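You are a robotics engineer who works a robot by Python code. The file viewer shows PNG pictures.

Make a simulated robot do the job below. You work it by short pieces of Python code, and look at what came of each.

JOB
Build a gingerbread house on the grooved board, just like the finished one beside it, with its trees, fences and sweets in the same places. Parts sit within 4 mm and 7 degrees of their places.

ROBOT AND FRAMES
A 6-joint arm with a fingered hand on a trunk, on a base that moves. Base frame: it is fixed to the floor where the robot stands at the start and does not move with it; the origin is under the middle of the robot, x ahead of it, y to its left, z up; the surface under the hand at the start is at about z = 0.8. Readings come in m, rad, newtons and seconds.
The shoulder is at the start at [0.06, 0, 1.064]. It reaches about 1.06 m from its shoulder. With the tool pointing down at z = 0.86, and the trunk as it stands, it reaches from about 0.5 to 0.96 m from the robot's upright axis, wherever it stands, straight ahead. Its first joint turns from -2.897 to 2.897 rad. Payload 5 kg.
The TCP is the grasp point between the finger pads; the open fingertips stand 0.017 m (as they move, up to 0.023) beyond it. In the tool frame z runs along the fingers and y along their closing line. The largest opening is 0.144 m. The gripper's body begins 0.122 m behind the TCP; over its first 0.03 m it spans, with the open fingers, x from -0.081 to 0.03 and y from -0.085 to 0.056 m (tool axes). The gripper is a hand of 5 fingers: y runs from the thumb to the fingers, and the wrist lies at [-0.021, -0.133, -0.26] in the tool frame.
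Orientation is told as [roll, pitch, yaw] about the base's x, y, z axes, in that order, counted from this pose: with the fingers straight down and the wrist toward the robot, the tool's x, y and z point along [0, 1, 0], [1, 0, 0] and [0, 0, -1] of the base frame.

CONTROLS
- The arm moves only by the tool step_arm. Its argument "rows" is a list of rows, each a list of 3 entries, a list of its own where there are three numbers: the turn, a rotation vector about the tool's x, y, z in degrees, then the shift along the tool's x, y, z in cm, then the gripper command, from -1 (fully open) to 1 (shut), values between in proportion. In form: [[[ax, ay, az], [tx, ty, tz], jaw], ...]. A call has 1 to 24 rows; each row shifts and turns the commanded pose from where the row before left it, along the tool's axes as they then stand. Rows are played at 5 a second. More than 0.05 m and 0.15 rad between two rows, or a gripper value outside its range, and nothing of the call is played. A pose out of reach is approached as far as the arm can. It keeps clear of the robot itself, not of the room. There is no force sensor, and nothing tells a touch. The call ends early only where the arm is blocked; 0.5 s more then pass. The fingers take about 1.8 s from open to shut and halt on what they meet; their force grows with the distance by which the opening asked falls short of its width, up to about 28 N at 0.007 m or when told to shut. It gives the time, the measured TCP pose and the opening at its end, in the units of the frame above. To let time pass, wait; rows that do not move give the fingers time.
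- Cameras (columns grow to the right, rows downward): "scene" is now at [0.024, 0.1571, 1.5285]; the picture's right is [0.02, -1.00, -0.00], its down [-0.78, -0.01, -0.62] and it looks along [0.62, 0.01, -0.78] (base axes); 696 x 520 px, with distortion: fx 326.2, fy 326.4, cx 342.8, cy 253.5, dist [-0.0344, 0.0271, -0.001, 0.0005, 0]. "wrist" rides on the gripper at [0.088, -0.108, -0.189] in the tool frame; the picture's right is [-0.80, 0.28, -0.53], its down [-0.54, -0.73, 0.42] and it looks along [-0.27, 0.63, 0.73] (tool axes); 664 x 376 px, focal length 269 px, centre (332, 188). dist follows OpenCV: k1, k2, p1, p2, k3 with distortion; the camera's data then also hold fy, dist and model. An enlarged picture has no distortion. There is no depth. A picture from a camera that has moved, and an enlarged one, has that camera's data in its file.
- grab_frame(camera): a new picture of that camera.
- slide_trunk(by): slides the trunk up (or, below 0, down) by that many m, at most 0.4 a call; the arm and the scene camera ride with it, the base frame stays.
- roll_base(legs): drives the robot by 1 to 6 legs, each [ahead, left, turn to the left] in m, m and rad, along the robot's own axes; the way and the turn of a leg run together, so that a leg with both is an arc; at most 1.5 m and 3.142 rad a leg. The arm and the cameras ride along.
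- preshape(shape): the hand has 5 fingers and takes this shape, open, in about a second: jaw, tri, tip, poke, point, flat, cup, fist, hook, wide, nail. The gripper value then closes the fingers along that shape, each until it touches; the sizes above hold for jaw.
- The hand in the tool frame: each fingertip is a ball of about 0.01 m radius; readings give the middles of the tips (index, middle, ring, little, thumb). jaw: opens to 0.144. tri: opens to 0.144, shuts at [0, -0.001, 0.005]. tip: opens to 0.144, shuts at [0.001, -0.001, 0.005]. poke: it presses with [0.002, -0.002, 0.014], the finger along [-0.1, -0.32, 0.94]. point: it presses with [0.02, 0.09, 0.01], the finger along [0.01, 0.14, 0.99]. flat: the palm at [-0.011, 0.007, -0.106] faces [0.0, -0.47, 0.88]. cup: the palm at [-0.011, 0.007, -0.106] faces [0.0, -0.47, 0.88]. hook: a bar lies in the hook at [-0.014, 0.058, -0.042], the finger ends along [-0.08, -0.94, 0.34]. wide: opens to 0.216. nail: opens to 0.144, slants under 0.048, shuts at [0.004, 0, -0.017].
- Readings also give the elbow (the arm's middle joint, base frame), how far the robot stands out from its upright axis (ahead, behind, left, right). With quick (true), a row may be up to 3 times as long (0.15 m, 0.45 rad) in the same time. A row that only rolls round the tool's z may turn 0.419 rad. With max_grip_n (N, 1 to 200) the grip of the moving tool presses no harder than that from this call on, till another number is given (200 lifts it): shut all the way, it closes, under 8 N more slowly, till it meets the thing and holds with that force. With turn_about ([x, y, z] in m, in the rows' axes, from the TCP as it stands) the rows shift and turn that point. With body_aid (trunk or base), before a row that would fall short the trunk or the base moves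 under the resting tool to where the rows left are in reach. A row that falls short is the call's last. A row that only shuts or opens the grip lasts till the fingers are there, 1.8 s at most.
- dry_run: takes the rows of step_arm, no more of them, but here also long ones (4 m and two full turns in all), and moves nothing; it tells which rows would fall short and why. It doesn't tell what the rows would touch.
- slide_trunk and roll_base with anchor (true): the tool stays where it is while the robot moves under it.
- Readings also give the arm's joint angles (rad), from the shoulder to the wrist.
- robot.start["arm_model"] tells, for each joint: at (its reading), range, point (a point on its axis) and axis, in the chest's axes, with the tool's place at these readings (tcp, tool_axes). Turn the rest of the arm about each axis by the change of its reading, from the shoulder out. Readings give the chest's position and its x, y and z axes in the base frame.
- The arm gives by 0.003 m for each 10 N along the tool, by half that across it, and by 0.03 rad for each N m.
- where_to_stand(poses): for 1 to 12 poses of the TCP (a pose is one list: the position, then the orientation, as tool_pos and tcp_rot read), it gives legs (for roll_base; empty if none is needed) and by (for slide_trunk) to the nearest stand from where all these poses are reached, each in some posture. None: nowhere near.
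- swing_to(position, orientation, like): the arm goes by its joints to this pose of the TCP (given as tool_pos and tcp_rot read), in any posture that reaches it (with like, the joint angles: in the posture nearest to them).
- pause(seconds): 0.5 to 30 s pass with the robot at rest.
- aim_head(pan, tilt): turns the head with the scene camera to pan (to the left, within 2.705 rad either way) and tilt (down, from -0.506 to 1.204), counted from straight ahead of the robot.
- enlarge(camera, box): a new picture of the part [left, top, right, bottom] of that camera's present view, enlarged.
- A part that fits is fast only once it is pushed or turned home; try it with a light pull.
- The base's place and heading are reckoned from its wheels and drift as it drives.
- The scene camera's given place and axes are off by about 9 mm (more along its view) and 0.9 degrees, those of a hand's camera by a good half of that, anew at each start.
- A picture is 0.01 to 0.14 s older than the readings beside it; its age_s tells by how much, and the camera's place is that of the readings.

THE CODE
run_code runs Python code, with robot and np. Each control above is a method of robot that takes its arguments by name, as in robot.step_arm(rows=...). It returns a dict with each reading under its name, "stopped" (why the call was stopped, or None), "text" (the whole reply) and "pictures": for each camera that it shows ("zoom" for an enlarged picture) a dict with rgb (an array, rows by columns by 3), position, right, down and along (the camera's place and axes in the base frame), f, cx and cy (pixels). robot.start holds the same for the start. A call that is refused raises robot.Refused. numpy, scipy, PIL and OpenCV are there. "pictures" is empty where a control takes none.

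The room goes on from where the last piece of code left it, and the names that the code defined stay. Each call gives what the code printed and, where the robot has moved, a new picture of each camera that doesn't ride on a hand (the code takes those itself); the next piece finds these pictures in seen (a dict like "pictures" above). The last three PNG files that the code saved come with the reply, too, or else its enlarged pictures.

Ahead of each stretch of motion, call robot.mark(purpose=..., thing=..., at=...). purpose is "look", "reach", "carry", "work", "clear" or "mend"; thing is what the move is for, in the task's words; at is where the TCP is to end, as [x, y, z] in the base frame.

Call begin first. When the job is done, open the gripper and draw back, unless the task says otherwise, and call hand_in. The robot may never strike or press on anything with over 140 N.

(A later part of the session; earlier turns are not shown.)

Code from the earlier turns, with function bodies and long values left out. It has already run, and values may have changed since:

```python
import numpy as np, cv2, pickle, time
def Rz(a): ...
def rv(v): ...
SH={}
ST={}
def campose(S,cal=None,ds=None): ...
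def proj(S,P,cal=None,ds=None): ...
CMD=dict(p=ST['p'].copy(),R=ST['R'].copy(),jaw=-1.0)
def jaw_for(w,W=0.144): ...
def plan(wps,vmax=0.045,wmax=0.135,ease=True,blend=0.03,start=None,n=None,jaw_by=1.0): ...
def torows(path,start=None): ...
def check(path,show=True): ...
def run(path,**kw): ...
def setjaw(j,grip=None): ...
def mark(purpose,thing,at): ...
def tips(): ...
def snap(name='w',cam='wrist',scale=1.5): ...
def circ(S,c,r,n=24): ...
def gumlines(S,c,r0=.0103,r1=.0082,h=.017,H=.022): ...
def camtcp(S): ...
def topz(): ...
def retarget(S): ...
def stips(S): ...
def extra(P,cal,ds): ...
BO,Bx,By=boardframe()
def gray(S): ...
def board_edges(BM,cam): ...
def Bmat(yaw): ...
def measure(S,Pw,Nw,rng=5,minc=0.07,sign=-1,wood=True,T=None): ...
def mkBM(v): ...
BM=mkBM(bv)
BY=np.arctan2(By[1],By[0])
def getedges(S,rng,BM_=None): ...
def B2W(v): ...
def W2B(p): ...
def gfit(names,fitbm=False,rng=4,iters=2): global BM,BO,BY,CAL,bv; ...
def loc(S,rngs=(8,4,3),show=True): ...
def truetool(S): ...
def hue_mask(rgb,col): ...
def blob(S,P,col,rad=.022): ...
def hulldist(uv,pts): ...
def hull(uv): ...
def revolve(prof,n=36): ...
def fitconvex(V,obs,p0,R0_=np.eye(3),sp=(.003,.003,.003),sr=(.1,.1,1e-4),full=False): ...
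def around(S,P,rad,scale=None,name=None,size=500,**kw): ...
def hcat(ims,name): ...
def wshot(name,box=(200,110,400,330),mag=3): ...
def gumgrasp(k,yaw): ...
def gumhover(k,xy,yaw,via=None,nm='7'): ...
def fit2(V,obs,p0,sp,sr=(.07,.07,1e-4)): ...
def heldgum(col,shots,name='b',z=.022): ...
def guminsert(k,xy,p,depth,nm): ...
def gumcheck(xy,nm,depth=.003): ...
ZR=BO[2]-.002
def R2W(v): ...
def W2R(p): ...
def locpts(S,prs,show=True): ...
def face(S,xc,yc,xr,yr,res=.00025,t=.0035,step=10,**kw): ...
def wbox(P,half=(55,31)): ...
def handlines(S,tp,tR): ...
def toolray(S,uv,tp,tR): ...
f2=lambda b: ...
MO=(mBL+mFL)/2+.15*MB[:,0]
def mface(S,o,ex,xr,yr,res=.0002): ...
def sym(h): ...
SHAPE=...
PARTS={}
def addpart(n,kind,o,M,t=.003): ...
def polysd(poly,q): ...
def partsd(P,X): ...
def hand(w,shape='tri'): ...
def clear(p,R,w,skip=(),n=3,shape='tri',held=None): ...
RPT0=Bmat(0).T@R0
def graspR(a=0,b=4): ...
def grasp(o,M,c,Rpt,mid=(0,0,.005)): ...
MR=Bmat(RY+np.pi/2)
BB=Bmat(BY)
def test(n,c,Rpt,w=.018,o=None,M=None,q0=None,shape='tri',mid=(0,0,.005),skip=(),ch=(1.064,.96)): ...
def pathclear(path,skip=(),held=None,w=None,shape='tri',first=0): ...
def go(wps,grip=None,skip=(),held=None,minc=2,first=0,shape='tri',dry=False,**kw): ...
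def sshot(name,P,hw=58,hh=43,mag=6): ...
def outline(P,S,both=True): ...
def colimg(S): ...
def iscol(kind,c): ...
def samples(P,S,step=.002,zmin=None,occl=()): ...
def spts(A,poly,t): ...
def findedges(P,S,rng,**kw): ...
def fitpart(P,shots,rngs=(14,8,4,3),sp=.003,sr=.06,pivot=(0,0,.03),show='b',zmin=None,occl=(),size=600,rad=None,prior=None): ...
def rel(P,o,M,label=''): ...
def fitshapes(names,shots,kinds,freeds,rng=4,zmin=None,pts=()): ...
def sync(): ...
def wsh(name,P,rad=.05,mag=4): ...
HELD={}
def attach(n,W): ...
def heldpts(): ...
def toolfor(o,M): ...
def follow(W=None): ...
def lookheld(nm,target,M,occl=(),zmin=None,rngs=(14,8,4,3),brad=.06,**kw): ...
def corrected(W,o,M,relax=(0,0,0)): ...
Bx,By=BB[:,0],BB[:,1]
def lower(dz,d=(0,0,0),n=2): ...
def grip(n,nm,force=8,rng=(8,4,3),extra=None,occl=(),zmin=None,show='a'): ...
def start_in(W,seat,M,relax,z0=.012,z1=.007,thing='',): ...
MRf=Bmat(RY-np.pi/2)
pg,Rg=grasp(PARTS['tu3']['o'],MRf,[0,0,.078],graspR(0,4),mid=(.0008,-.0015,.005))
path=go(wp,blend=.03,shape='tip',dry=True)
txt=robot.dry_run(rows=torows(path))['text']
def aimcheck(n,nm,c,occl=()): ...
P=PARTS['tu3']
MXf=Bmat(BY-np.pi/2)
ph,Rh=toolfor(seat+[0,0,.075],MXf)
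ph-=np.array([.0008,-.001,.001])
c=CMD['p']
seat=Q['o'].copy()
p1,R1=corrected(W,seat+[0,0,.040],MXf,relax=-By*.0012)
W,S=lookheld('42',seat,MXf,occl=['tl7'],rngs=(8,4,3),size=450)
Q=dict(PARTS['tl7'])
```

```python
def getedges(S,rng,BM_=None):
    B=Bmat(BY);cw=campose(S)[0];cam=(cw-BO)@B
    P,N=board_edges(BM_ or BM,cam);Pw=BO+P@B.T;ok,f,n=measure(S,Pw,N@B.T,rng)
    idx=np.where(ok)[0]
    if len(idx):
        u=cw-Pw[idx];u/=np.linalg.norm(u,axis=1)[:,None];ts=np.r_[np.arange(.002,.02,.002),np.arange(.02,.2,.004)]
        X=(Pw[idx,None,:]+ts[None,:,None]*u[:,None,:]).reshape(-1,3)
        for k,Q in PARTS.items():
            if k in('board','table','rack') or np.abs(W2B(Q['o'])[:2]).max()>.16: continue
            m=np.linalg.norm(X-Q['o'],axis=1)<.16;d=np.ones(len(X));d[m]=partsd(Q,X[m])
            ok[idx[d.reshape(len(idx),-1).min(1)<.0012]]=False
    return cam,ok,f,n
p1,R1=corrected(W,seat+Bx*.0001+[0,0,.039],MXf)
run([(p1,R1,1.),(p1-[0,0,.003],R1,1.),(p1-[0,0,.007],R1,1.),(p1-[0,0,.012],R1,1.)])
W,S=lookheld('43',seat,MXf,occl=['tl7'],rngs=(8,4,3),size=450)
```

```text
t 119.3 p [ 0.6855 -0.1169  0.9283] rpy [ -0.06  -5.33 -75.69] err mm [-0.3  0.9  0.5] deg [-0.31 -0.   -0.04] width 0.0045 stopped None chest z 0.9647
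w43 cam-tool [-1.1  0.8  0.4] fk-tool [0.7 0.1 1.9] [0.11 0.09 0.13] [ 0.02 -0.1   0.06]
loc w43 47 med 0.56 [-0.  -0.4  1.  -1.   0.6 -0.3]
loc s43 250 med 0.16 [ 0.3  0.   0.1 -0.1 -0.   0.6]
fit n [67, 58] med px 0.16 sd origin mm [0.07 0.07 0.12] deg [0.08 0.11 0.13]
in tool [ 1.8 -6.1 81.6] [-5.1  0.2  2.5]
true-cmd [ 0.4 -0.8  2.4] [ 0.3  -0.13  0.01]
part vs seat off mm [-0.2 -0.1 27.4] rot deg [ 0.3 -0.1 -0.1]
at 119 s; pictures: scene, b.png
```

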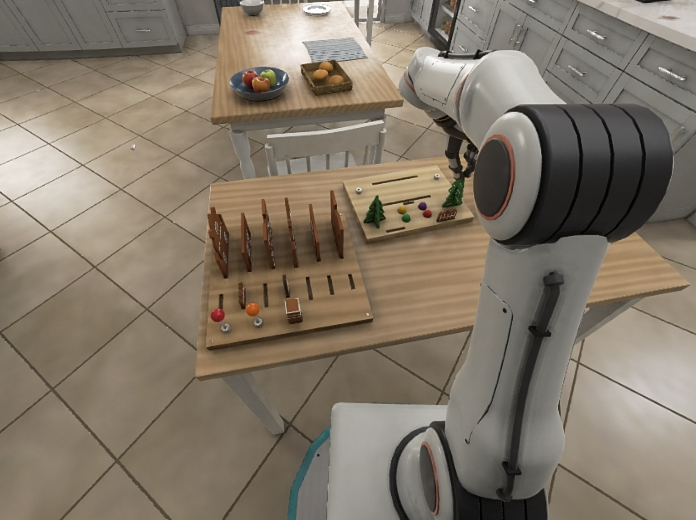

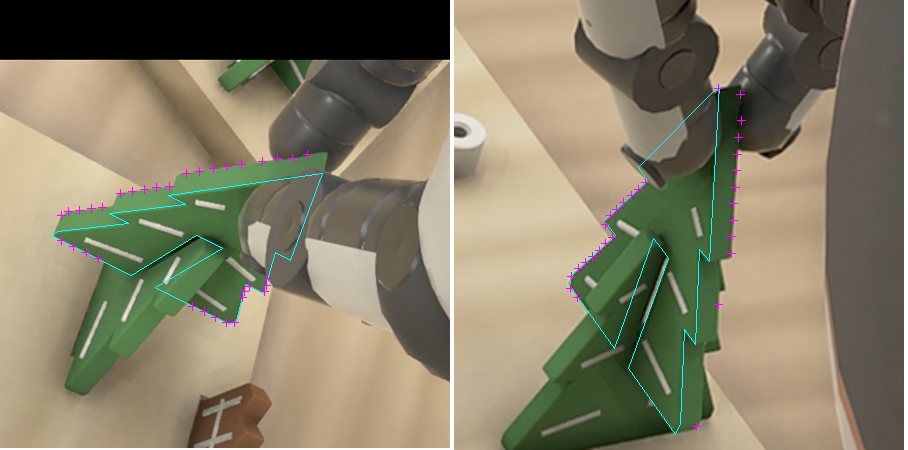

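```python
lower(.0243,n=4)
PARTS['tu3'].update(o=seat,M=MXf)
mark('clear','upper tree half',CMD['p']+[0,0,.04])
setjaw(jaw_for(.02))
W=wsh('w44',[seat,seat+[0,0,.08],B2W([.03,-.076,0])],.04);loc(W);S=sshot('s44',seat+[0,0,.03]);loc(S)
Q=dict(PARTS['tu3']);fitpart(Q,[W,S],occl=[PARTS['tl7']],rngs=(10,4,3),zmin=BO[2]+.001,size=400);rel(Q,seat,MXf)
PARTS['f2']['M']=MRf
for a in(5,7,10):
    test('f2',[0,0,.022],graspR(a),shape='tip',ch=(.964,));test('f2',[0,0,.022],graspR(a),o=B2W([-.07,-.104,0]),M=BB,shape='tip',ch=(.964,))
```

```text
t 120.5 p [ 0.6861 -0.1179  0.9032] rpy [ -0.06  -5.33 -75.69] err mm [ 0.3 -0.1 -0.3] deg [-0.31 -0.   -0.04] width 0.0045 stopped None chest z 0.9647
t 122.0 p [ 0.6859 -0.1178  0.9034] rpy [ -0.06  -5.33 -75.69] err mm [ 0.1  0.  -0.1] deg [-0.31 -0.   -0.04] width 0.0218 stopped None chest z 0.9647
w44 cam-tool [-1.5  2.3  0.3] fk-tool [0.2 1.  2.2] [0.23 0.05 0.09] [ 0.01 -0.1   0.07]
loc w44 29 med 0.44 [-1.  -0.7 -0.3 -0.4  0.6  0.3]
loc s44 154 med 0.15 [ 0.1  0.   0.1 -0.  -0.2  0.5]
fit n [38, 30] med px 0.16 sd origin mm [0.12 0.1  0.13] deg [0.1  0.1  0.19]
 off mm [0.  1.  0.1] rot deg [ 0.9  0.1 -0. ]
f2  [-1.08  0.57  1.46 -1.14  2.15  1.72] e0.000 [(9.9, 'lolO', 'little'), (10.6, 'rack', 'thumb'), (24.9, 'lolR', 'little')]
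f2  [ 0.   -0.    2.23  0.49  0.28 -0.89] e0.000 [(8.5, 'tl1', 'index'), (12.2, 'board', 'index'), (13.8, 'tu5', 'index')]
f2  [-1.06  0.58  1.43 -1.14  2.18  1.67] e0.000 [(10.6, 'rack', 'thumb'), (12.5, 'lolO', 'little'), (27.3, 'lolR', 'little')]
f2  [-0.02 -0.01  2.24  0.35  0.24 -0.75] e0.000 [(7.5, 'tl1', 'index'), (11.4, 'tu5', 'index'), (12.2, 'board', 'index')]
f2  [-1.05  0.61  1.39 -1.16  2.24  1.58] e0.000 [(10.6, 'rack', 'thumb'), (16.4, 'lolO', 'little'), (28.6, 'table', 'thumb')]
f2  [-0.06 -0.02  2.25  0.07  0.21 -0.45] e0.000 [(5.6, 'tl1', 'index'), (7.8, 'tu5', 'index'), (12.2, 'board', 'index')]
at 122 s; pictures: scene, b.png
```

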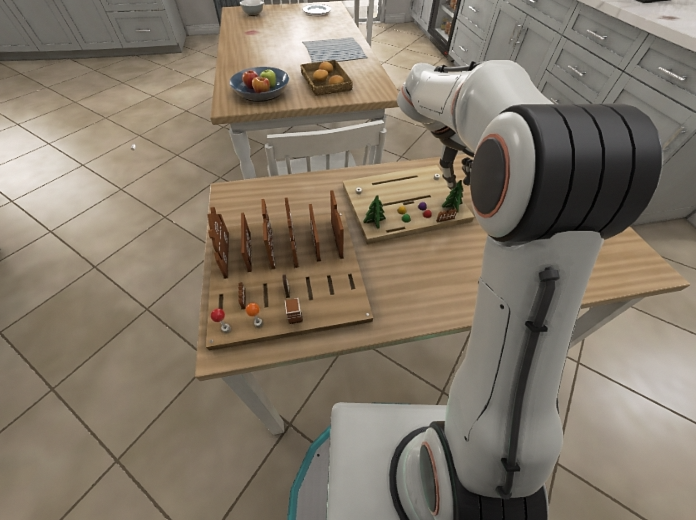

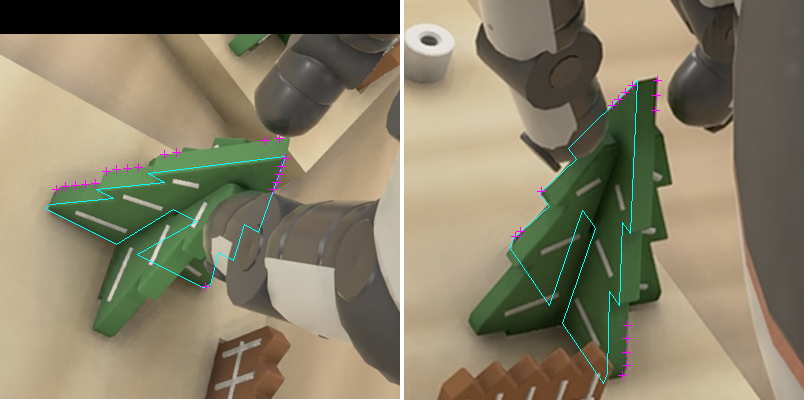

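```python
def handov(S,W,w,which=('little','ring','middle'),shape='tip',rad=.09,size=600):
    tp,tR=truetool(W);nm,X,r=hand(w,shape);X=tp+X@tR.T
    L=[hull(np.vstack([circ(S,X[i],r[i]),circ(S,X[i+1],r[i+1])])) for i in range(len(X)-1) if nm[i] in which and nm[i+1]==nm[i] and i%2==0 and (X[i]-tp)@tR[:,2]>-.085]
    return around(S,tp+tR@[-.03,.01,-.05],rad,size=size,lines=L,gain=1.8)
hcat([handov(SH['s39'],SH['w39'],.02,which=('little',),rad=.06),handov(SH['s44'],SH['w44'],.02,which=('little',),rad=.07),handov(SH['s28'],SH['w28'],.02,which=('middle',),rad=.07)],'a')
```

```text
at 122 s; pictures: a.png
```

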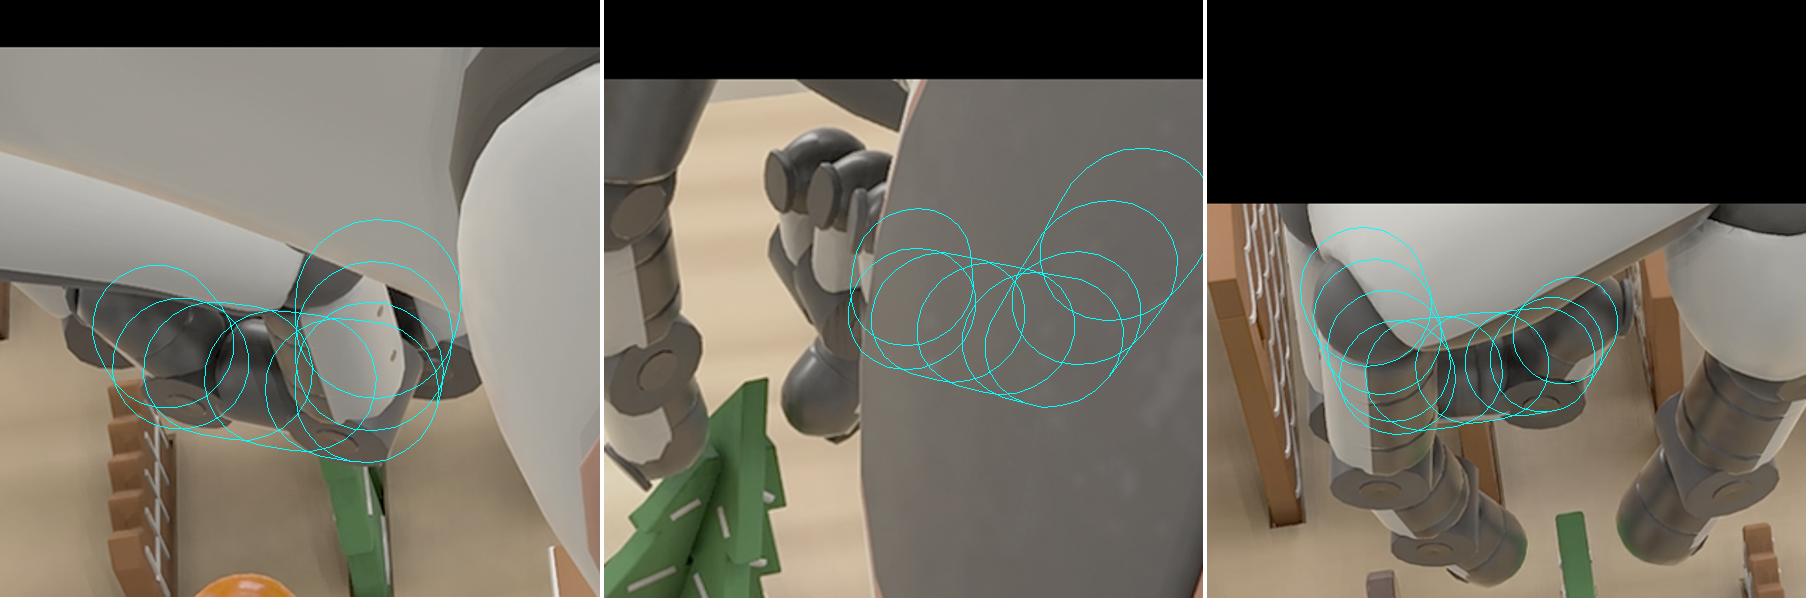

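```python
pg,Rg=grasp(PARTS['f2']['o'],MRf,[0,0,.022],graspR(6,5),mid=(.001,-.001,.005));pg+=np.array([.0005,-.0003,0])
mark('reach','fence',pg)
c=CMD['p']
go([(c+[0,0,.045],None,None),(np.array([.55,.02,.975]),Rg,None),(np.array([.40,.22,.985]),Rg,None),(pg+[0,0,.125],Rg,None),(pg+[0,0,.04],Rg,None),(pg,Rg,None)],blend=.025,shape='tip')
aimcheck('f2','45',[0,0,.02])
```

```text
rows 19 ikerr 0.0000 max dq 0.17 min|q6| 1.35 qend [-1.08  0.58  0.    1.45 -1.16  2.18  1.69]
clear [((5.6, 'f2', 'thumb'), 18), ((6.6, 'tu3', 'index'), 0), ((57.0, 'r6', 'thumb'), 8)]
t 127.0 p [0.3808 0.3877 0.8451] rpy [ -5.84  -5.16 -77.41] err mm [ 0.2  1.1 -1.1] deg [-0.12 -0.19  0.02] width 0.0218 stopped None chest z 0.9641
w45 cam-tool [-0.3  0.7  0.6] fk-tool [-0.4 -0.1  0.8] [0.08 0.02 0.07] [ 0.11 -0.05  0.1 ]
fit n [41] med px 0.18 sd origin mm [0.29 0.38 0.43] deg [0.17 0.15 0.15]
 off mm [ 0.4 -0.2 -0.1] rot deg [-0. -0.  0.]
tips in part [[-1.2, 19.6, 22.6], [4.8, -12.3, 93.9], [-0.4, -20.9, 20.1]] tcp [-0.5 -0.1 26.6]
at 127 s; pictures: scene, a.png
```

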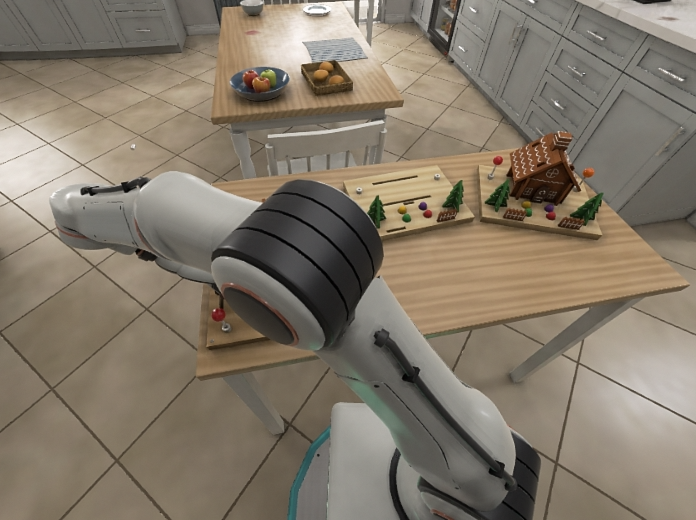

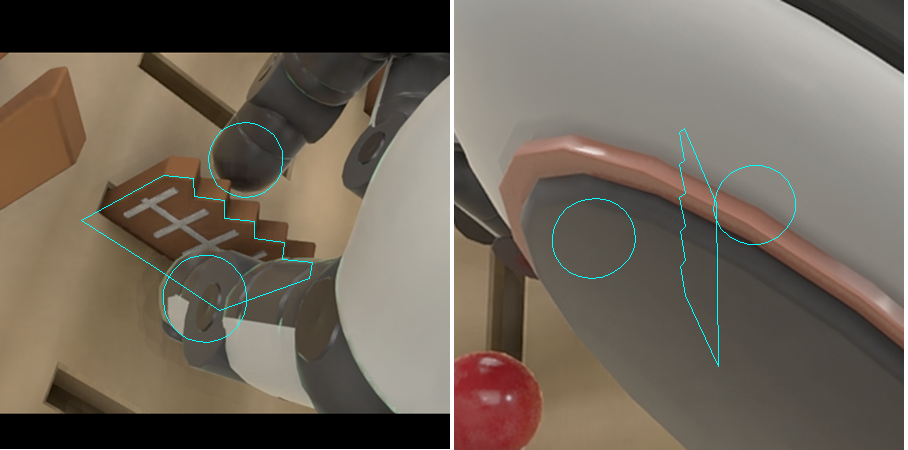

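```python
def grip1(n,nm,force=8,occl=()):
    setjaw(1.0,grip=force);print(ST['fingertips'])
    P=PARTS[n];o0,M0=P['o'].copy(),P['M'].copy();poly=SHAPE[P['kind']]
    V=P['o']+np.c_[poly[:,0],0*poly[:,0],poly[:,1]]@P['M'].T
    W=wsh('w'+nm,V,.015,mag=3.5)
    fitpart(P,[W],zmin=ZR+.002,rngs=(10,5,3),occl=[PARTS[k] for k in occl],show='a',size=400,sp=.0008,sr=.04,pivot=(0,0,0));rel(P,o0,M0,'moved in rack');attach(n,W);return W
def carry(wps,ph,Rh,skip,slow=.016,shape='tip',**kw):
    path=plan(wps+[(ph+[0,0,slow],Rh,None)],ease=True,**kw)
    path=path[:-1]+[(ph+[0,0,slow*f],Rh,CMD['jaw']) for f in(.85,.4,.12,0)]
    e,d=check(path);c=pathclear(path,skip,heldpts() if HELD else None,first=1,shape=shape);assert e<.002 and c>2
    return run(path)
W=grip1('f2','46')
seat=B2W([-.07,-.104,0]);ph,Rh=toolfor(seat+[0,0,.014],BB);ph-=np.array([.0008,0,.001])
mark('carry','fence',ph-[0,0,.014])
c=CMD['p']
carry([(c+[0,0,.03],None,None),(c+[0,-.005,.125],None,None),(np.array([.41,.20,.985]),Rz(35)@CMD['R'],None),(np.array([.52,.04,.97]),Rz(-8)@Rh,None),(ph-By*.015+[0,0,.06],Rh,None)],ph,Rh,['f2'],blend=.02)
W,S=lookheld('47',seat,BB,sr=.06,sp=.0012,size=500)
```

```text
t 128.3 p [0.381  0.3876 0.845 ] rpy [ -6.02  -5.16 -77.46] err mm [ 0.4  1.  -1.2] deg [-0.16 -0.02 -0.05] width 0.0057 stopped None chest z 0.9641
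[[0.0021, 0.01, 0.0044], [-0.0118, -0.0051, -0.0717], [-0.0359, -0.0089, -0.0817], [-0.0511, -0.0109, -0.091], [0.0008, -0.0135, 0.0047]]
w46 cam-tool [-0.3  0.6  0.5] fk-tool [-0.2 -0.4  1.2] [ 0.09 -0.14  0.14] [ 0.17 -0.18 -0.  ]
fit n [26] med px 0.19 sd origin mm [0.43 0.54 0.56] deg [0.83 0.75 0.58]
moved in rack off mm [ 0.7 -0.4 -0.1] rot deg [-0.3  0.2  1.1]
in tool [ 1.7 -2.8 26.5] [-5.3  6.1  1.3]
rows 22 ikerr 0.0000 max dq 0.42 min|q6| 0.25 qend [-0.01 -0.04  0.    2.24  0.39  0.25 -0.77]
clear [((3.0, 'board', 'HELD'), 21), ((23.7, 'tu5', 'index'), 18), ((34.8, 'rack', 'HELD'), 1)]
t 133.1 p [0.5912 0.0434 0.8598] rpy [-6.42 -5.21 15.99] err mm [-0.2  0.3 -0.9] deg [-0.34  0.05  0.03] width 0.005 stopped None chest z 0.9652
w47 cam-tool [-0.7 -0.   0.4] fk-tool [-0.6  1.5  2.3] [-0.07  0.18 -0.  ] [-0.04 -0.17  0.13]
loc w47 55 med 0.14 [-0.  -0.3  0.5 -0.5 -0.8  0.2]
loc s47 120 med 0.11 [ 0.1  0.1  0.1 -0.  -0.3  0.4]
fit n [27, 53] med px 0.34 sd origin mm [0.3  0.49 0.61] deg [0.32 0.3  0.35]
in tool [ 3.6 -4.5 27.6] [-10.7   9.6   3.4]
true-cmd [-0.5 -0.3  0.7] [-0.12 -0.38  0.08]
part vs seat off mm [-2.3 -2.7 12.1] rot deg [-5.6  3.1  2. ]
at 133 s; pictures: scene, a.png, b.png
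```

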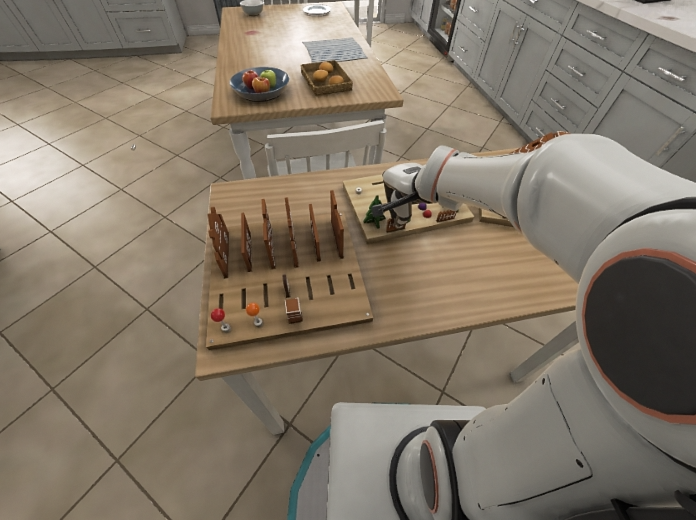

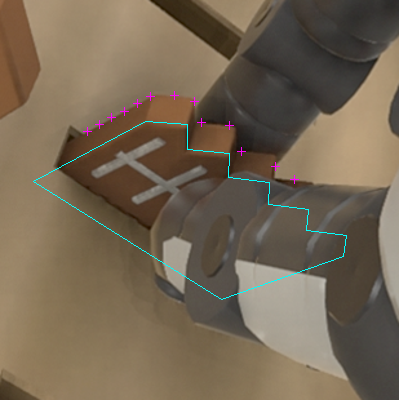

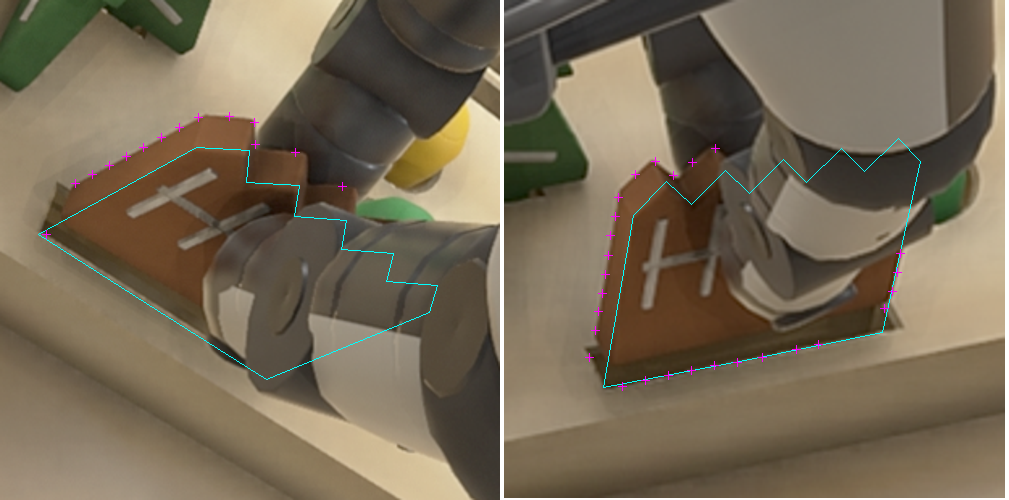

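```python
P=PARTS['f2']
for s in(W,S):
    for nm_,X in(('face',[-.018,-.003,-.0015]),('groove',[-.015,-.003,-.008])):
        u,v=proj(s,P['o']+P['M']@X).astype(int);c=s['rgb'][v-1:v+2,u-1:u+2].mean((0,1));print(nm_,c,c[0]/c[1],c[0]/c[2])
src=open('lib11.py').read().replace("return (R>1.36*G)&(R>1.7*B)&(G>1.1*B)","return (R>RGT*G)&(R>1.7*B)&(G>1.1*B)").replace("gr=np.linalg.norm(lin[:,16:-8]-lin[:,8:-16],axis=2)","ch=pr[...,0]-pr[...,1];gr=np.sqrt(np.sum((lin[:,16:-8]-lin[:,8:-16])**2,axis=2)+(2*(ch[:,16:-8]-ch[:,8:-16]))**2)")
RGT=1.45
open('lib11.py','w').write(src);exec(src)
HELD['o']=np.array([.0017,-.0028,.0265]);HELD['M']=RPT0.T@rv(np.radians([-5.3,6.1,1.3]))
def refit(W,S,target,M,occl=(),**kw):
    P=PARTS[HELD['n']];follow(W);fitpart(P,[s for s in(W,S) if s is not None],occl=[PARTS[k] for k in occl],pivot=-HELD['o']@HELD['M'],**kw);attach(HELD['n'],W);rel(P,target,M,'part vs seat')
refit(W,S,seat,BB,rngs=(8,5,3),sp=.001,sr=.05,size=500)
```

```text
face [75.3333 42.8889 20.7778] 1.7564766839378239 3.625668449197861
groove [47.4444 36.6667 21.5556] 1.293939393939394 2.2010309278350513
face [64.3333 35.2222 15.8889] 1.8264984227129337 4.048951048951048
groove [38.2222 27.6667 13.2222] 1.3815261044176705 2.8907563025210083
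fit n [50, 54] med px 0.18 sd origin mm [0.18 0.27 0.38] deg [0.2  0.23 0.26]
in tool [ 1.8 -1.6 26.4] [-3.7  5.8  2.6]
part vs seat off mm [-0.7  0.  13.8] rot deg [ 1.4 -0.8  1.4]
at 133 s; pictures: b.png
```

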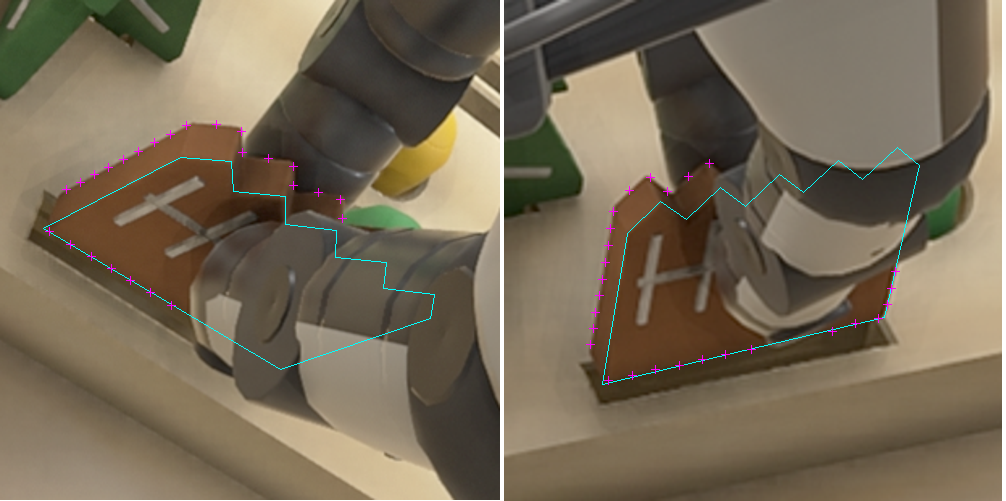

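```python
RGT=1.5
start_in(W,seat,BB,-Bx*.0002-By*.0003,thing='fence')
W,S=lookheld('48',seat,BB,zmin=BO[2]+.0005,rngs=(8,4,3),sp=.001,sr=.02,size=450)
```

```text
t 134.3 p [0.5916 0.0427 0.8527] rpy [-5.67 -4.07 14.38] err mm [-0.4  0.3 -1.2] deg [-0.31 -0.22 -0.09] width 0.005 stopped None chest z 0.9652
w48 cam-tool [-0.1 -0.5  1.8] fk-tool [-1.   0.7  2.1] [0.01 0.29 0.12] [0.12 0.28 0.04]
loc w48 39 med 0.26 [ 0.4  0.3  0.4 -0.  -0.8  0.6]
loc s48 115 med 0.12 [ 0.2  0.1  0.2 -0.1 -0.2  0.4]
fit n [32, 30] med px 0.56 sd origin mm [0.45 0.64 0.6 ] deg [0.76 0.54 0.48]
in tool [ 0.6 -0.6 27.9] [-3.1  4.4  1.2]
true-cmd [-0.8  0.1  0.6] [-0.   -0.27  0.  ]
part vs seat off mm [0.9 1.2 5.7] rot deg [ 0.7 -1.2 -1.5]
at 134 s; pictures: scene, b.png
```

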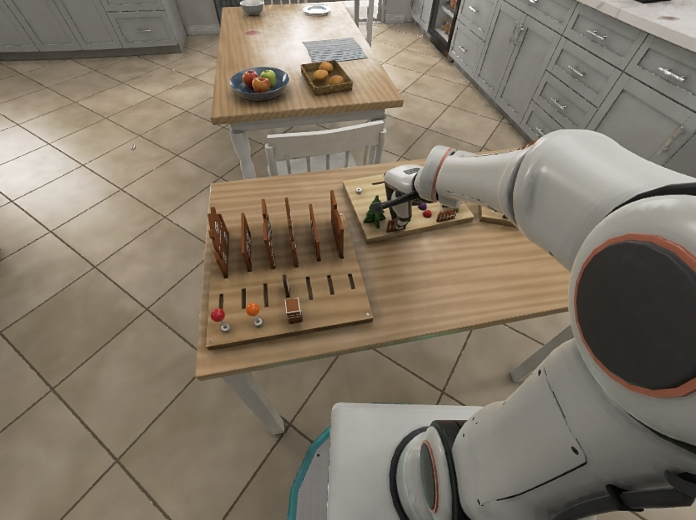

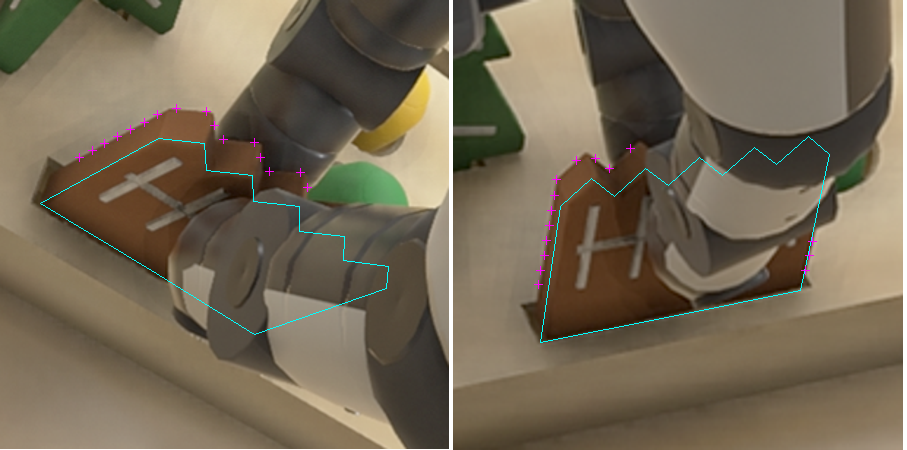

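```python
lower(.0072)
PARTS['f2'].update(o=seat,M=BB)
mark('clear','fence',CMD['p']+[0,0,.05])
setjaw(jaw_for(.018))
pg,Rg=grasp(PARTS['door']['o'],MR,[0,0,.045],graspR(7,4),mid=(.001,-.001,.005));pg+=np.array([.0005,-.0003,0])
mark('reach','door',pg)
c=CMD['p']
go([(c+[0,0,.02]-By*.002,None,None),(c+[0,0,.05]-By*.02,None,None),(np.array([.49,.06,.97]),Rz(25)@CMD['R'],jaw_for(.02)),(np.array([.40,.22,.98]),Rg,None),(pg+[0,0,.07],Rg,None),(pg,Rg,None)],blend=.015,shape='tip')
aimcheck('door','49',[0,0,.03])
```

```text
t 135.0 p [0.5917 0.0416 0.8476] rpy [-5.67 -4.07 14.5 ] err mm [-0.3 -0.8  0.9] deg [-0.31 -0.22  0.03] width 0.005 stopped None chest z 0.9652
t 136.5 p [0.5913 0.0419 0.8472] rpy [-5.67 -4.07 14.5 ] err mm [-0.7 -0.5  0.5] deg [-0.31 -0.22  0.03] width 0.0185 stopped None chest z 0.9652
rows 18 ikerr 0.0000 max dq 0.29 min|q6| 0.24 qend [-0.37 -0.02  0.    2.19  0.6   1.11 -2.29]
clear [((3.8, 'f2', 'index'), 0), ((6.4, 'door', 'thumb'), 17), ((56.9, 'r6', 'index'), 8)]
t 140.6 p [0.4025 0.2958 0.8682] rpy [ -6.93  -3.67 102.79] err mm [ 0.4  1.5 -1. ] deg [-0.34 -0.01  0.21] width 0.0195 stopped None chest z 0.9652
w49 cam-tool [0.5 1.1 0.3] fk-tool [-1.3  0.6  1.1] [-0.13  0.05  0.01] [ 0.07  0.11 -0.01]
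fit n [11] med px 0.15 sd origin mm [0.53 0.52 0.67] deg [0.16 0.17 0.17]
 off mm [-0.2  0.5  0.2] rot deg [-0. -0.  0.]
tips in part [[1.2, 21.4, 44.6], [5.2, -8.0, 116.4], [1.6, -18.8, 43.8]] tcp [ 1.6  1.7 49.4]
at 141 s; pictures: scene, a.png
```

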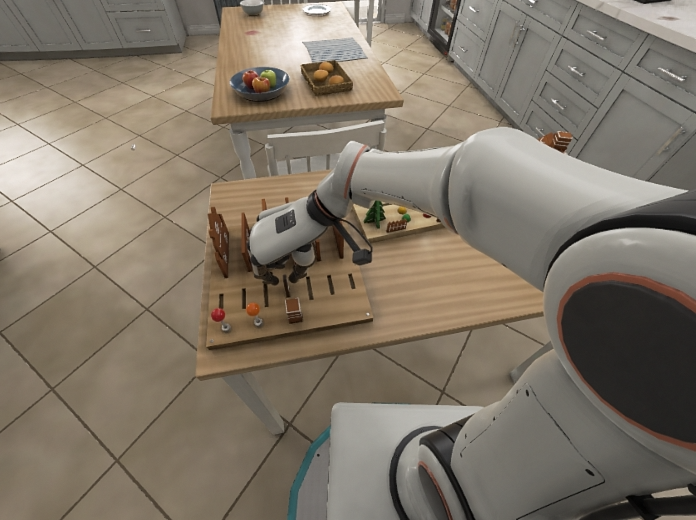

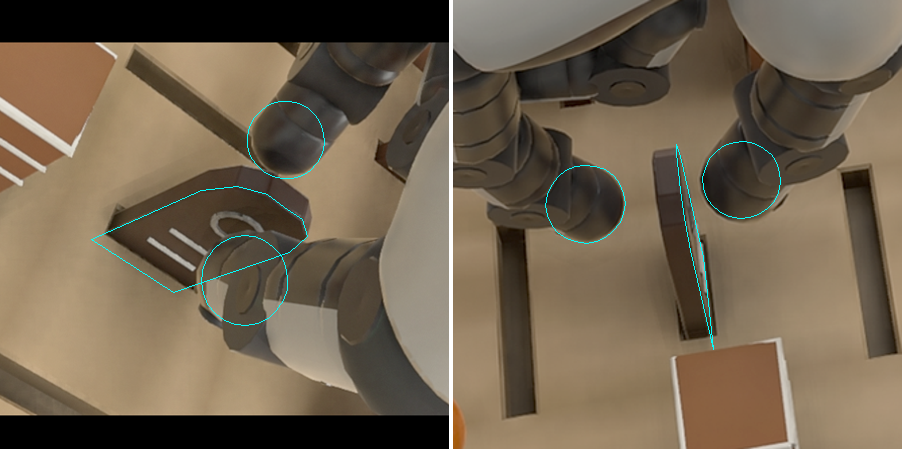

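```python
src=open('lib11.py').read().replace("if kind=='door': return (R>1.13*G)&(R<125)&(G<1.6*B)&(R>1.2*B)","if kind=='door': return (R<135)&((R>1.39*G)|((R>1.25*G)&(B>.76*G)))")
open('lib11.py','w').write(src);exec(src)
W=grip1('door','50')
HELD['o']=np.array([.0075,-.003,.049]);HELD['M']=RPT0.T@rv(np.radians([-4,7,2]))
seat=B2W([0,-.021,0]);ph,Rh=toolfor(seat+[0,0,.0145],BB);ph-=np.array([0,0,.0007])
mark('carry','door',ph-[0,0,.014])
c=CMD['p']
carry([(c+[0,0,.03],None,None),(c+[0,-.02,.085],None,None),(np.array([.42,.13,.965]),Rz(-25)@CMD['R'],None),(np.array([.56,.0,.955]),Rz(12)@Rh,None),(ph+[0,0,.05],Rh,None)],ph,Rh,['door'],blend=.02)
W,S=lookheld('51',seat,BB,sr=.05,sp=.0012,size=500,rngs=(10,5,3))
```

```text
t 142.1 p [0.4029 0.2957 0.868 ] rpy [ -7.05  -3.67 102.79] err mm [ 0.8  1.4 -1.2] deg [-0.31 -0.12  0.2 ] width 0.0025 stopped None chest z 0.9652
[[0.0021, 0.0112, 0.0054], [-0.012, -0.0071, -0.0764], [-0.0345, -0.0105, -0.0858], [-0.0511, -0.0095, -0.0944], [0.0, -0.0132, 0.0041]]
w50 cam-tool [0.5 1.1 0.3] fk-tool [-1.   1.   1.4] [-0.12  0.07 -0.02] [ 0.09  0.11 -0.03]
fit n [24] med px 0.22 sd origin mm [0.48 0.56 0.68] deg [0.89 0.83 0.96]
moved in rack off mm [-0.1  0.6  0. ] rot deg [-2.5  0.   2. ]
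in tool [ 7.9 -4.7 48.7] [-6.   7.1  2.2]
rows 20 ikerr 0.0000 max dq 0.19 min|q6| 0.41 qend [ 0.07  0.2   0.    1.89  0.26  0.41 -0.78]
clear [((3.8, 'board', 'HELD'), 19), ((22.5, 'gum-1-46', 'HELD'), 16), ((35.7, 'f2', 'HELD'), 13)]
t 147.2 p [ 0.692  -0.0004  0.8831] rpy [-7.05 -4.24 15.53] err mm [ 0.1  2.  -1.4] deg [-0.07 -0.15  0.29] width 0.0024 stopped None chest z 0.9652
w51 cam-tool [-0.1 -0.5  0.9] fk-tool [-0.8  0.3  2. ] [ 0.01  0.07 -0.15] [ 0.08 -0.07 -0.11]
loc w51 74 med 0.20 [ 0.5 -1.2 -0.  -1.1 -0.1  0. ]
loc s51 192 med 0.14 [ 0.3  0.   0.1 -0.2 -0.2  0.5]
fit n [11, 6] med px 0.24 sd origin mm [0.77 0.93 0.77] deg [0.62 0.94 1.48]
in tool [ 7.8 -4.8 48.4] [-5.9  7.1  3.1]
true-cmd [-0.4  0.5 -0.3] [ 0.12 -0.15  0.21]
part vs seat off mm [-0.7 -1.2 13.9] rot deg [-1.9 -0.   1.2]
at 147 s; pictures: scene, a.png, b.png
```

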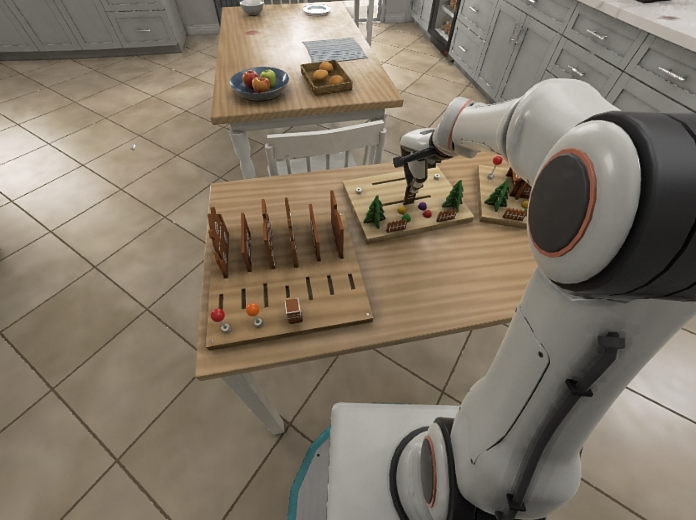

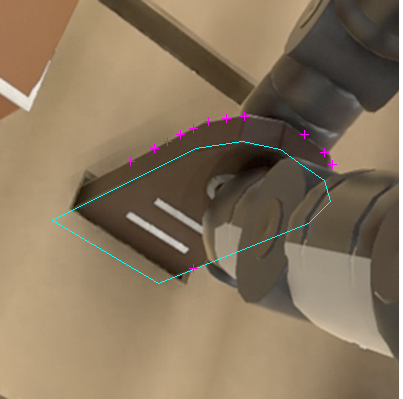

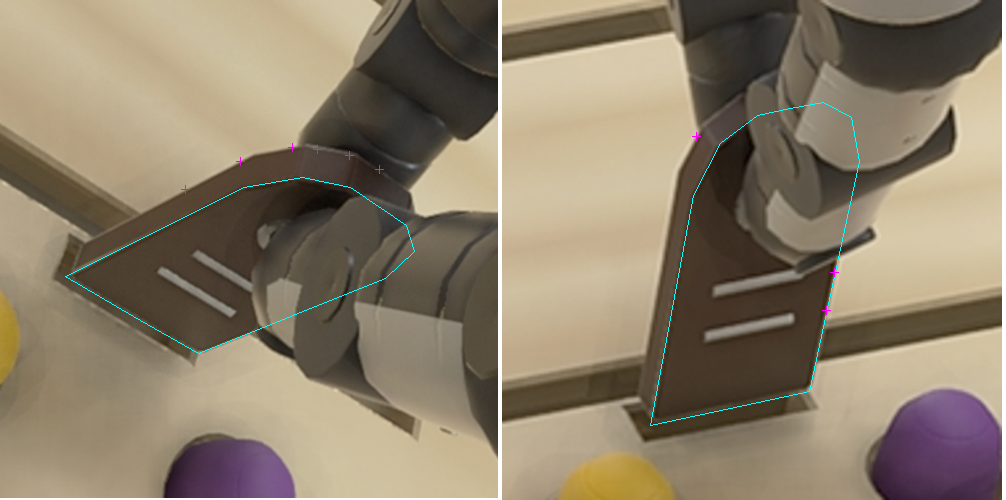

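```python
src=open('lib11.py').read().replace("return (R<135)&((R>1.39*G)|((R>1.25*G)&(B>.76*G)))","return (R<150)&(R-G>1.0*(G-B))&(R>1.17*G)&(G>B)")
open('lib11.py','w').write(src);exec(src)
refit(W,S,seat,BB,rngs=(8,5,3),sp=.001,sr=.05,size=500)
```

```text
fit n [32, 52] med px 0.20 sd origin mm [0.29 0.37 0.37] deg [0.24 0.31 0.55]
in tool [ 7.4 -4.5 47.5] [-5.   6.2  3.5]
part vs seat off mm [-0.4 -1.  14.8] rot deg [-1.  -1.   1.6]
at 147 s; pictures: b.png
```

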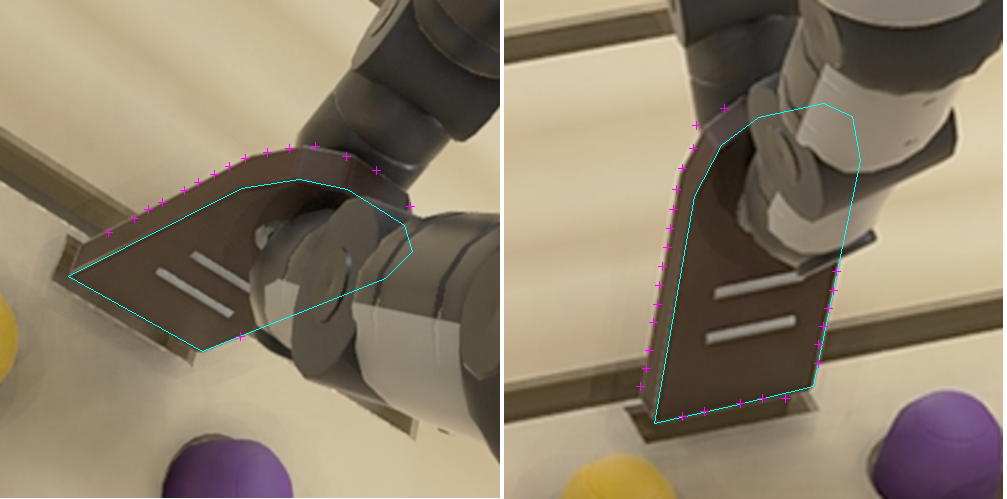

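```python
start_in(W,seat,BB,-Bx*.0002-By*.0002-[0,0,.0005],thing='door')
W,S=lookheld('52',seat,BB,zmin=BO[2]+.0005,rngs=(8,4,3),sp=.0007,sr=.02,size=450)
```

```text
t 148.3 p [ 0.6933 -0.0025  0.8766] rpy [-6.3  -4.98 13.92] err mm [1.2 0.9 0.5] deg [-0.42 -0.02  0.36] width 0.0024 stopped None chest z 0.9652
w52 cam-tool [-0.7 -0.6 -0.7] fk-tool [-1.3 -0.5  0.7] [-0.    0.17 -0.07] [ 0.04  0.06 -0.04]
loc w52 65 med 0.25 [-0.1 -0.4  1.  -0.5 -0.5  0. ]
loc s52 191 med 0.14 [ 0.4  0.1  0.1 -0.1 -0.   0.5]
fit n [31, 39] med px 0.20 sd origin mm [0.43 0.63 0.41] deg [0.72 0.55 0.67]
in tool [ 8.3 -5.4 47.1] [-5.7  7.   4.5]
true-cmd [0.  0.5 1.5] [-0.16 -0.41  0.33]
part vs seat off mm [-0.5 -1.2  8.6] rot deg [-1.   0.6  1.1]
at 148 s; pictures: scene, b.png
```

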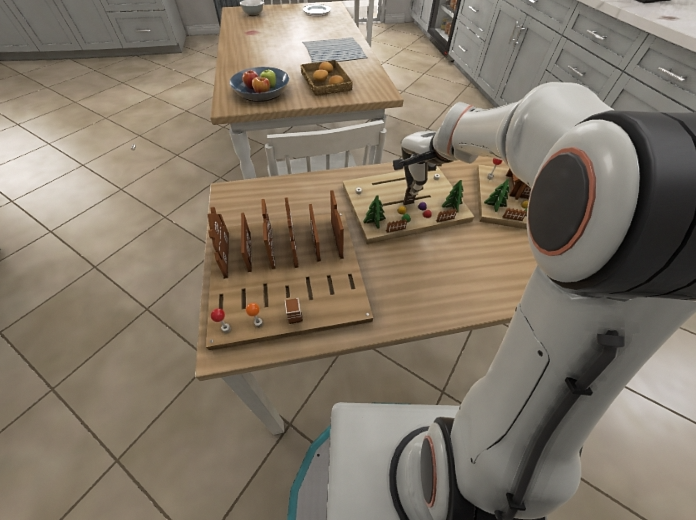

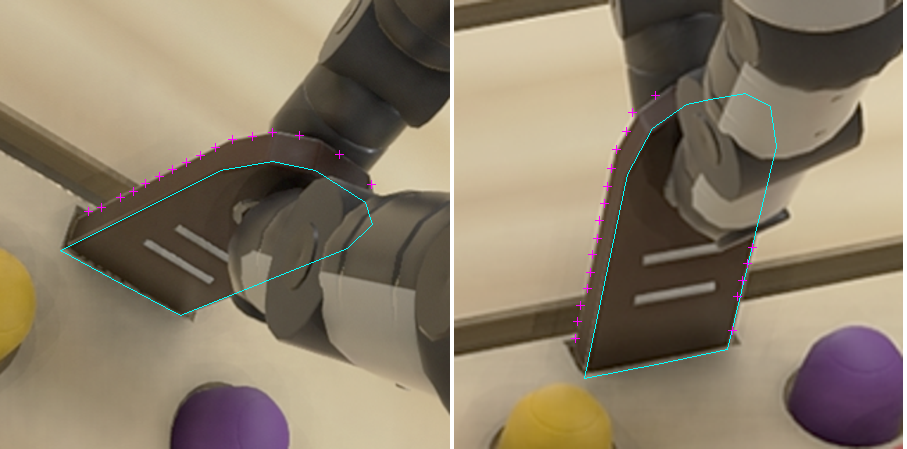

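```python
lower(.004,d=By*.0005)
W,S=lookheld('53',seat,BB,zmin=BO[2]+.0005,rngs=(8,4,3),sp=.0007,sr=.02,size=400)
```

```text
t 149.0 p [ 0.6915 -0.0035  0.8716] rpy [-6.3  -4.98 13.92] err mm [-1.1 -0.2 -0.5] deg [-0.42 -0.02  0.36] width 0.0024 stopped None chest z 0.9652
w53 cam-tool [ 1.  -0.3 -1.4] fk-tool [0.7 1.8 1.6] [ 0.09  0.28 -0.05] [ 0.13  0.01 -0.04]
loc w53 62 med 0.10 [ 0.4 -0.3  0.7 -0.4 -0.7  0.1]
loc s53 183 med 0.14 [ 0.4  0.1  0.1 -0.2  0.   0.5]
fit n [30, 33] med px 0.19 sd origin mm [0.47 0.64 0.38] deg [0.7  0.58 0.68]
in tool [ 8.4 -5.9 47.3] [-6.3  7.   4.7]
true-cmd [0.  0.  0.4] [-0.14 -0.35  0.33]
part vs seat off mm [-0.7 -1.7  3.3] rot deg [-1.6  0.6  1.3]
at 149 s; pictures: scene, b.png
```

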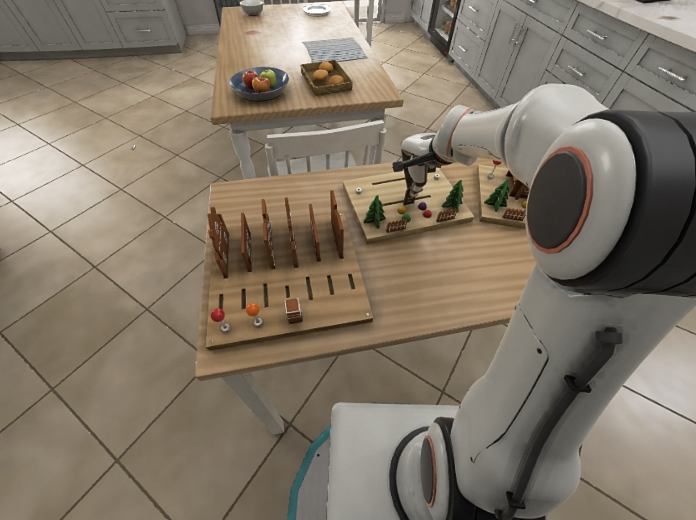

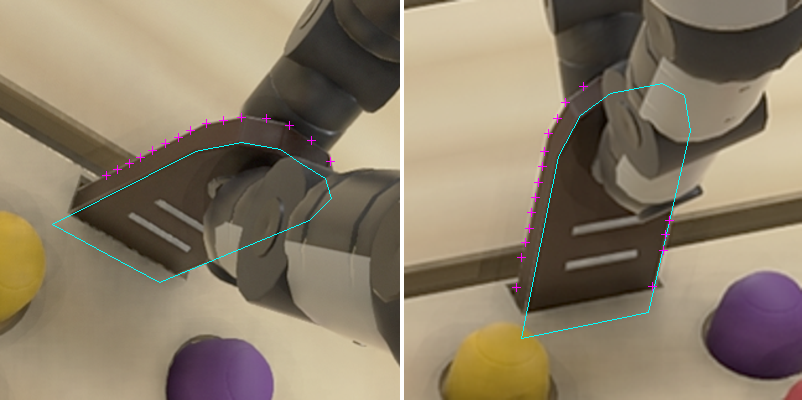

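```python
lower(.0042)
PARTS['door'].update(o=seat,M=BB)
mark('clear','door',CMD['p']+[0,0,.05])
setjaw(jaw_for(.018))
pg,Rg=grasp(PARTS['g4']['o'],MR,[0,0,.117],graspR(0,4),mid=(.001,-.001,.005));pg+=np.array([0,-.0006,0])
mark('reach','gable wall',pg)
c=CMD['p']
go([(c+[0,0,.05],None,None),(np.array([.64,.08,.99]),Rz(30)@CMD['R'],jaw_for(.02)),(pg+[0,-.01,.07],Rg,None),(pg+[0,0,.035],Rg,None),(pg,Rg,None)],blend=.02,shape='tip')
aimcheck('g4','54',[0,0,.09],occl=['r3','s5','r6','s2','g1'])
```

```text
t 149.7 p [ 0.6925 -0.0038  0.8689] rpy [-6.42 -5.1  13.92] err mm [-0.1 -0.5  1. ] deg [-0.51 -0.16  0.35] width 0.0024 stopped None chest z 0.9653
t 151.2 p [ 0.6918 -0.002   0.8682] rpy [-6.3  -4.98 13.92] err mm [-0.8  1.3  0.3] deg [-0.42 -0.02  0.36] width 0.0175 stopped None chest z 0.9652
rows 16 ikerr 0.0000 max dq 0.22 min|q6| 0.35 qend [-0.28  0.33  0.    1.57  0.3   1.53 -2.2 ]
clear [((5.7, 'door', 'thumb'), 0), ((6.6, 'g4', 'thumb'), 14), ((62.9, 'r6', 'index'), 8)]
t 154.9 p [0.5365 0.2977 0.9397] rpy [ -0.17  -3.72 102.96] err mm [-0.4  1.1 -1.4] deg [-0.23 -0.23  0.36] width 0.0191 stopped None chest z 0.9642
w54 cam-tool [ 0.9 -0.1  0.9] fk-tool [-0.4  0.3  1.2] [-0.25  0.1  -0.07] [-0.01  0.03 -0.13]
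fit n [95] med px 0.07 sd origin mm [0.09 0.2  0.58] deg [0.14 0.09 0.11]
 off mm [-1.   0.1  0.4] rot deg [-0.   0.   0.1]
tips in part [[0.5, 21.6, 115.9], [14.1, -8.5, 187.3], [1.8, -19.2, 116.1]] tcp [  1.9   1.1 121. ]
at 155 s; pictures: scene, a.png
```

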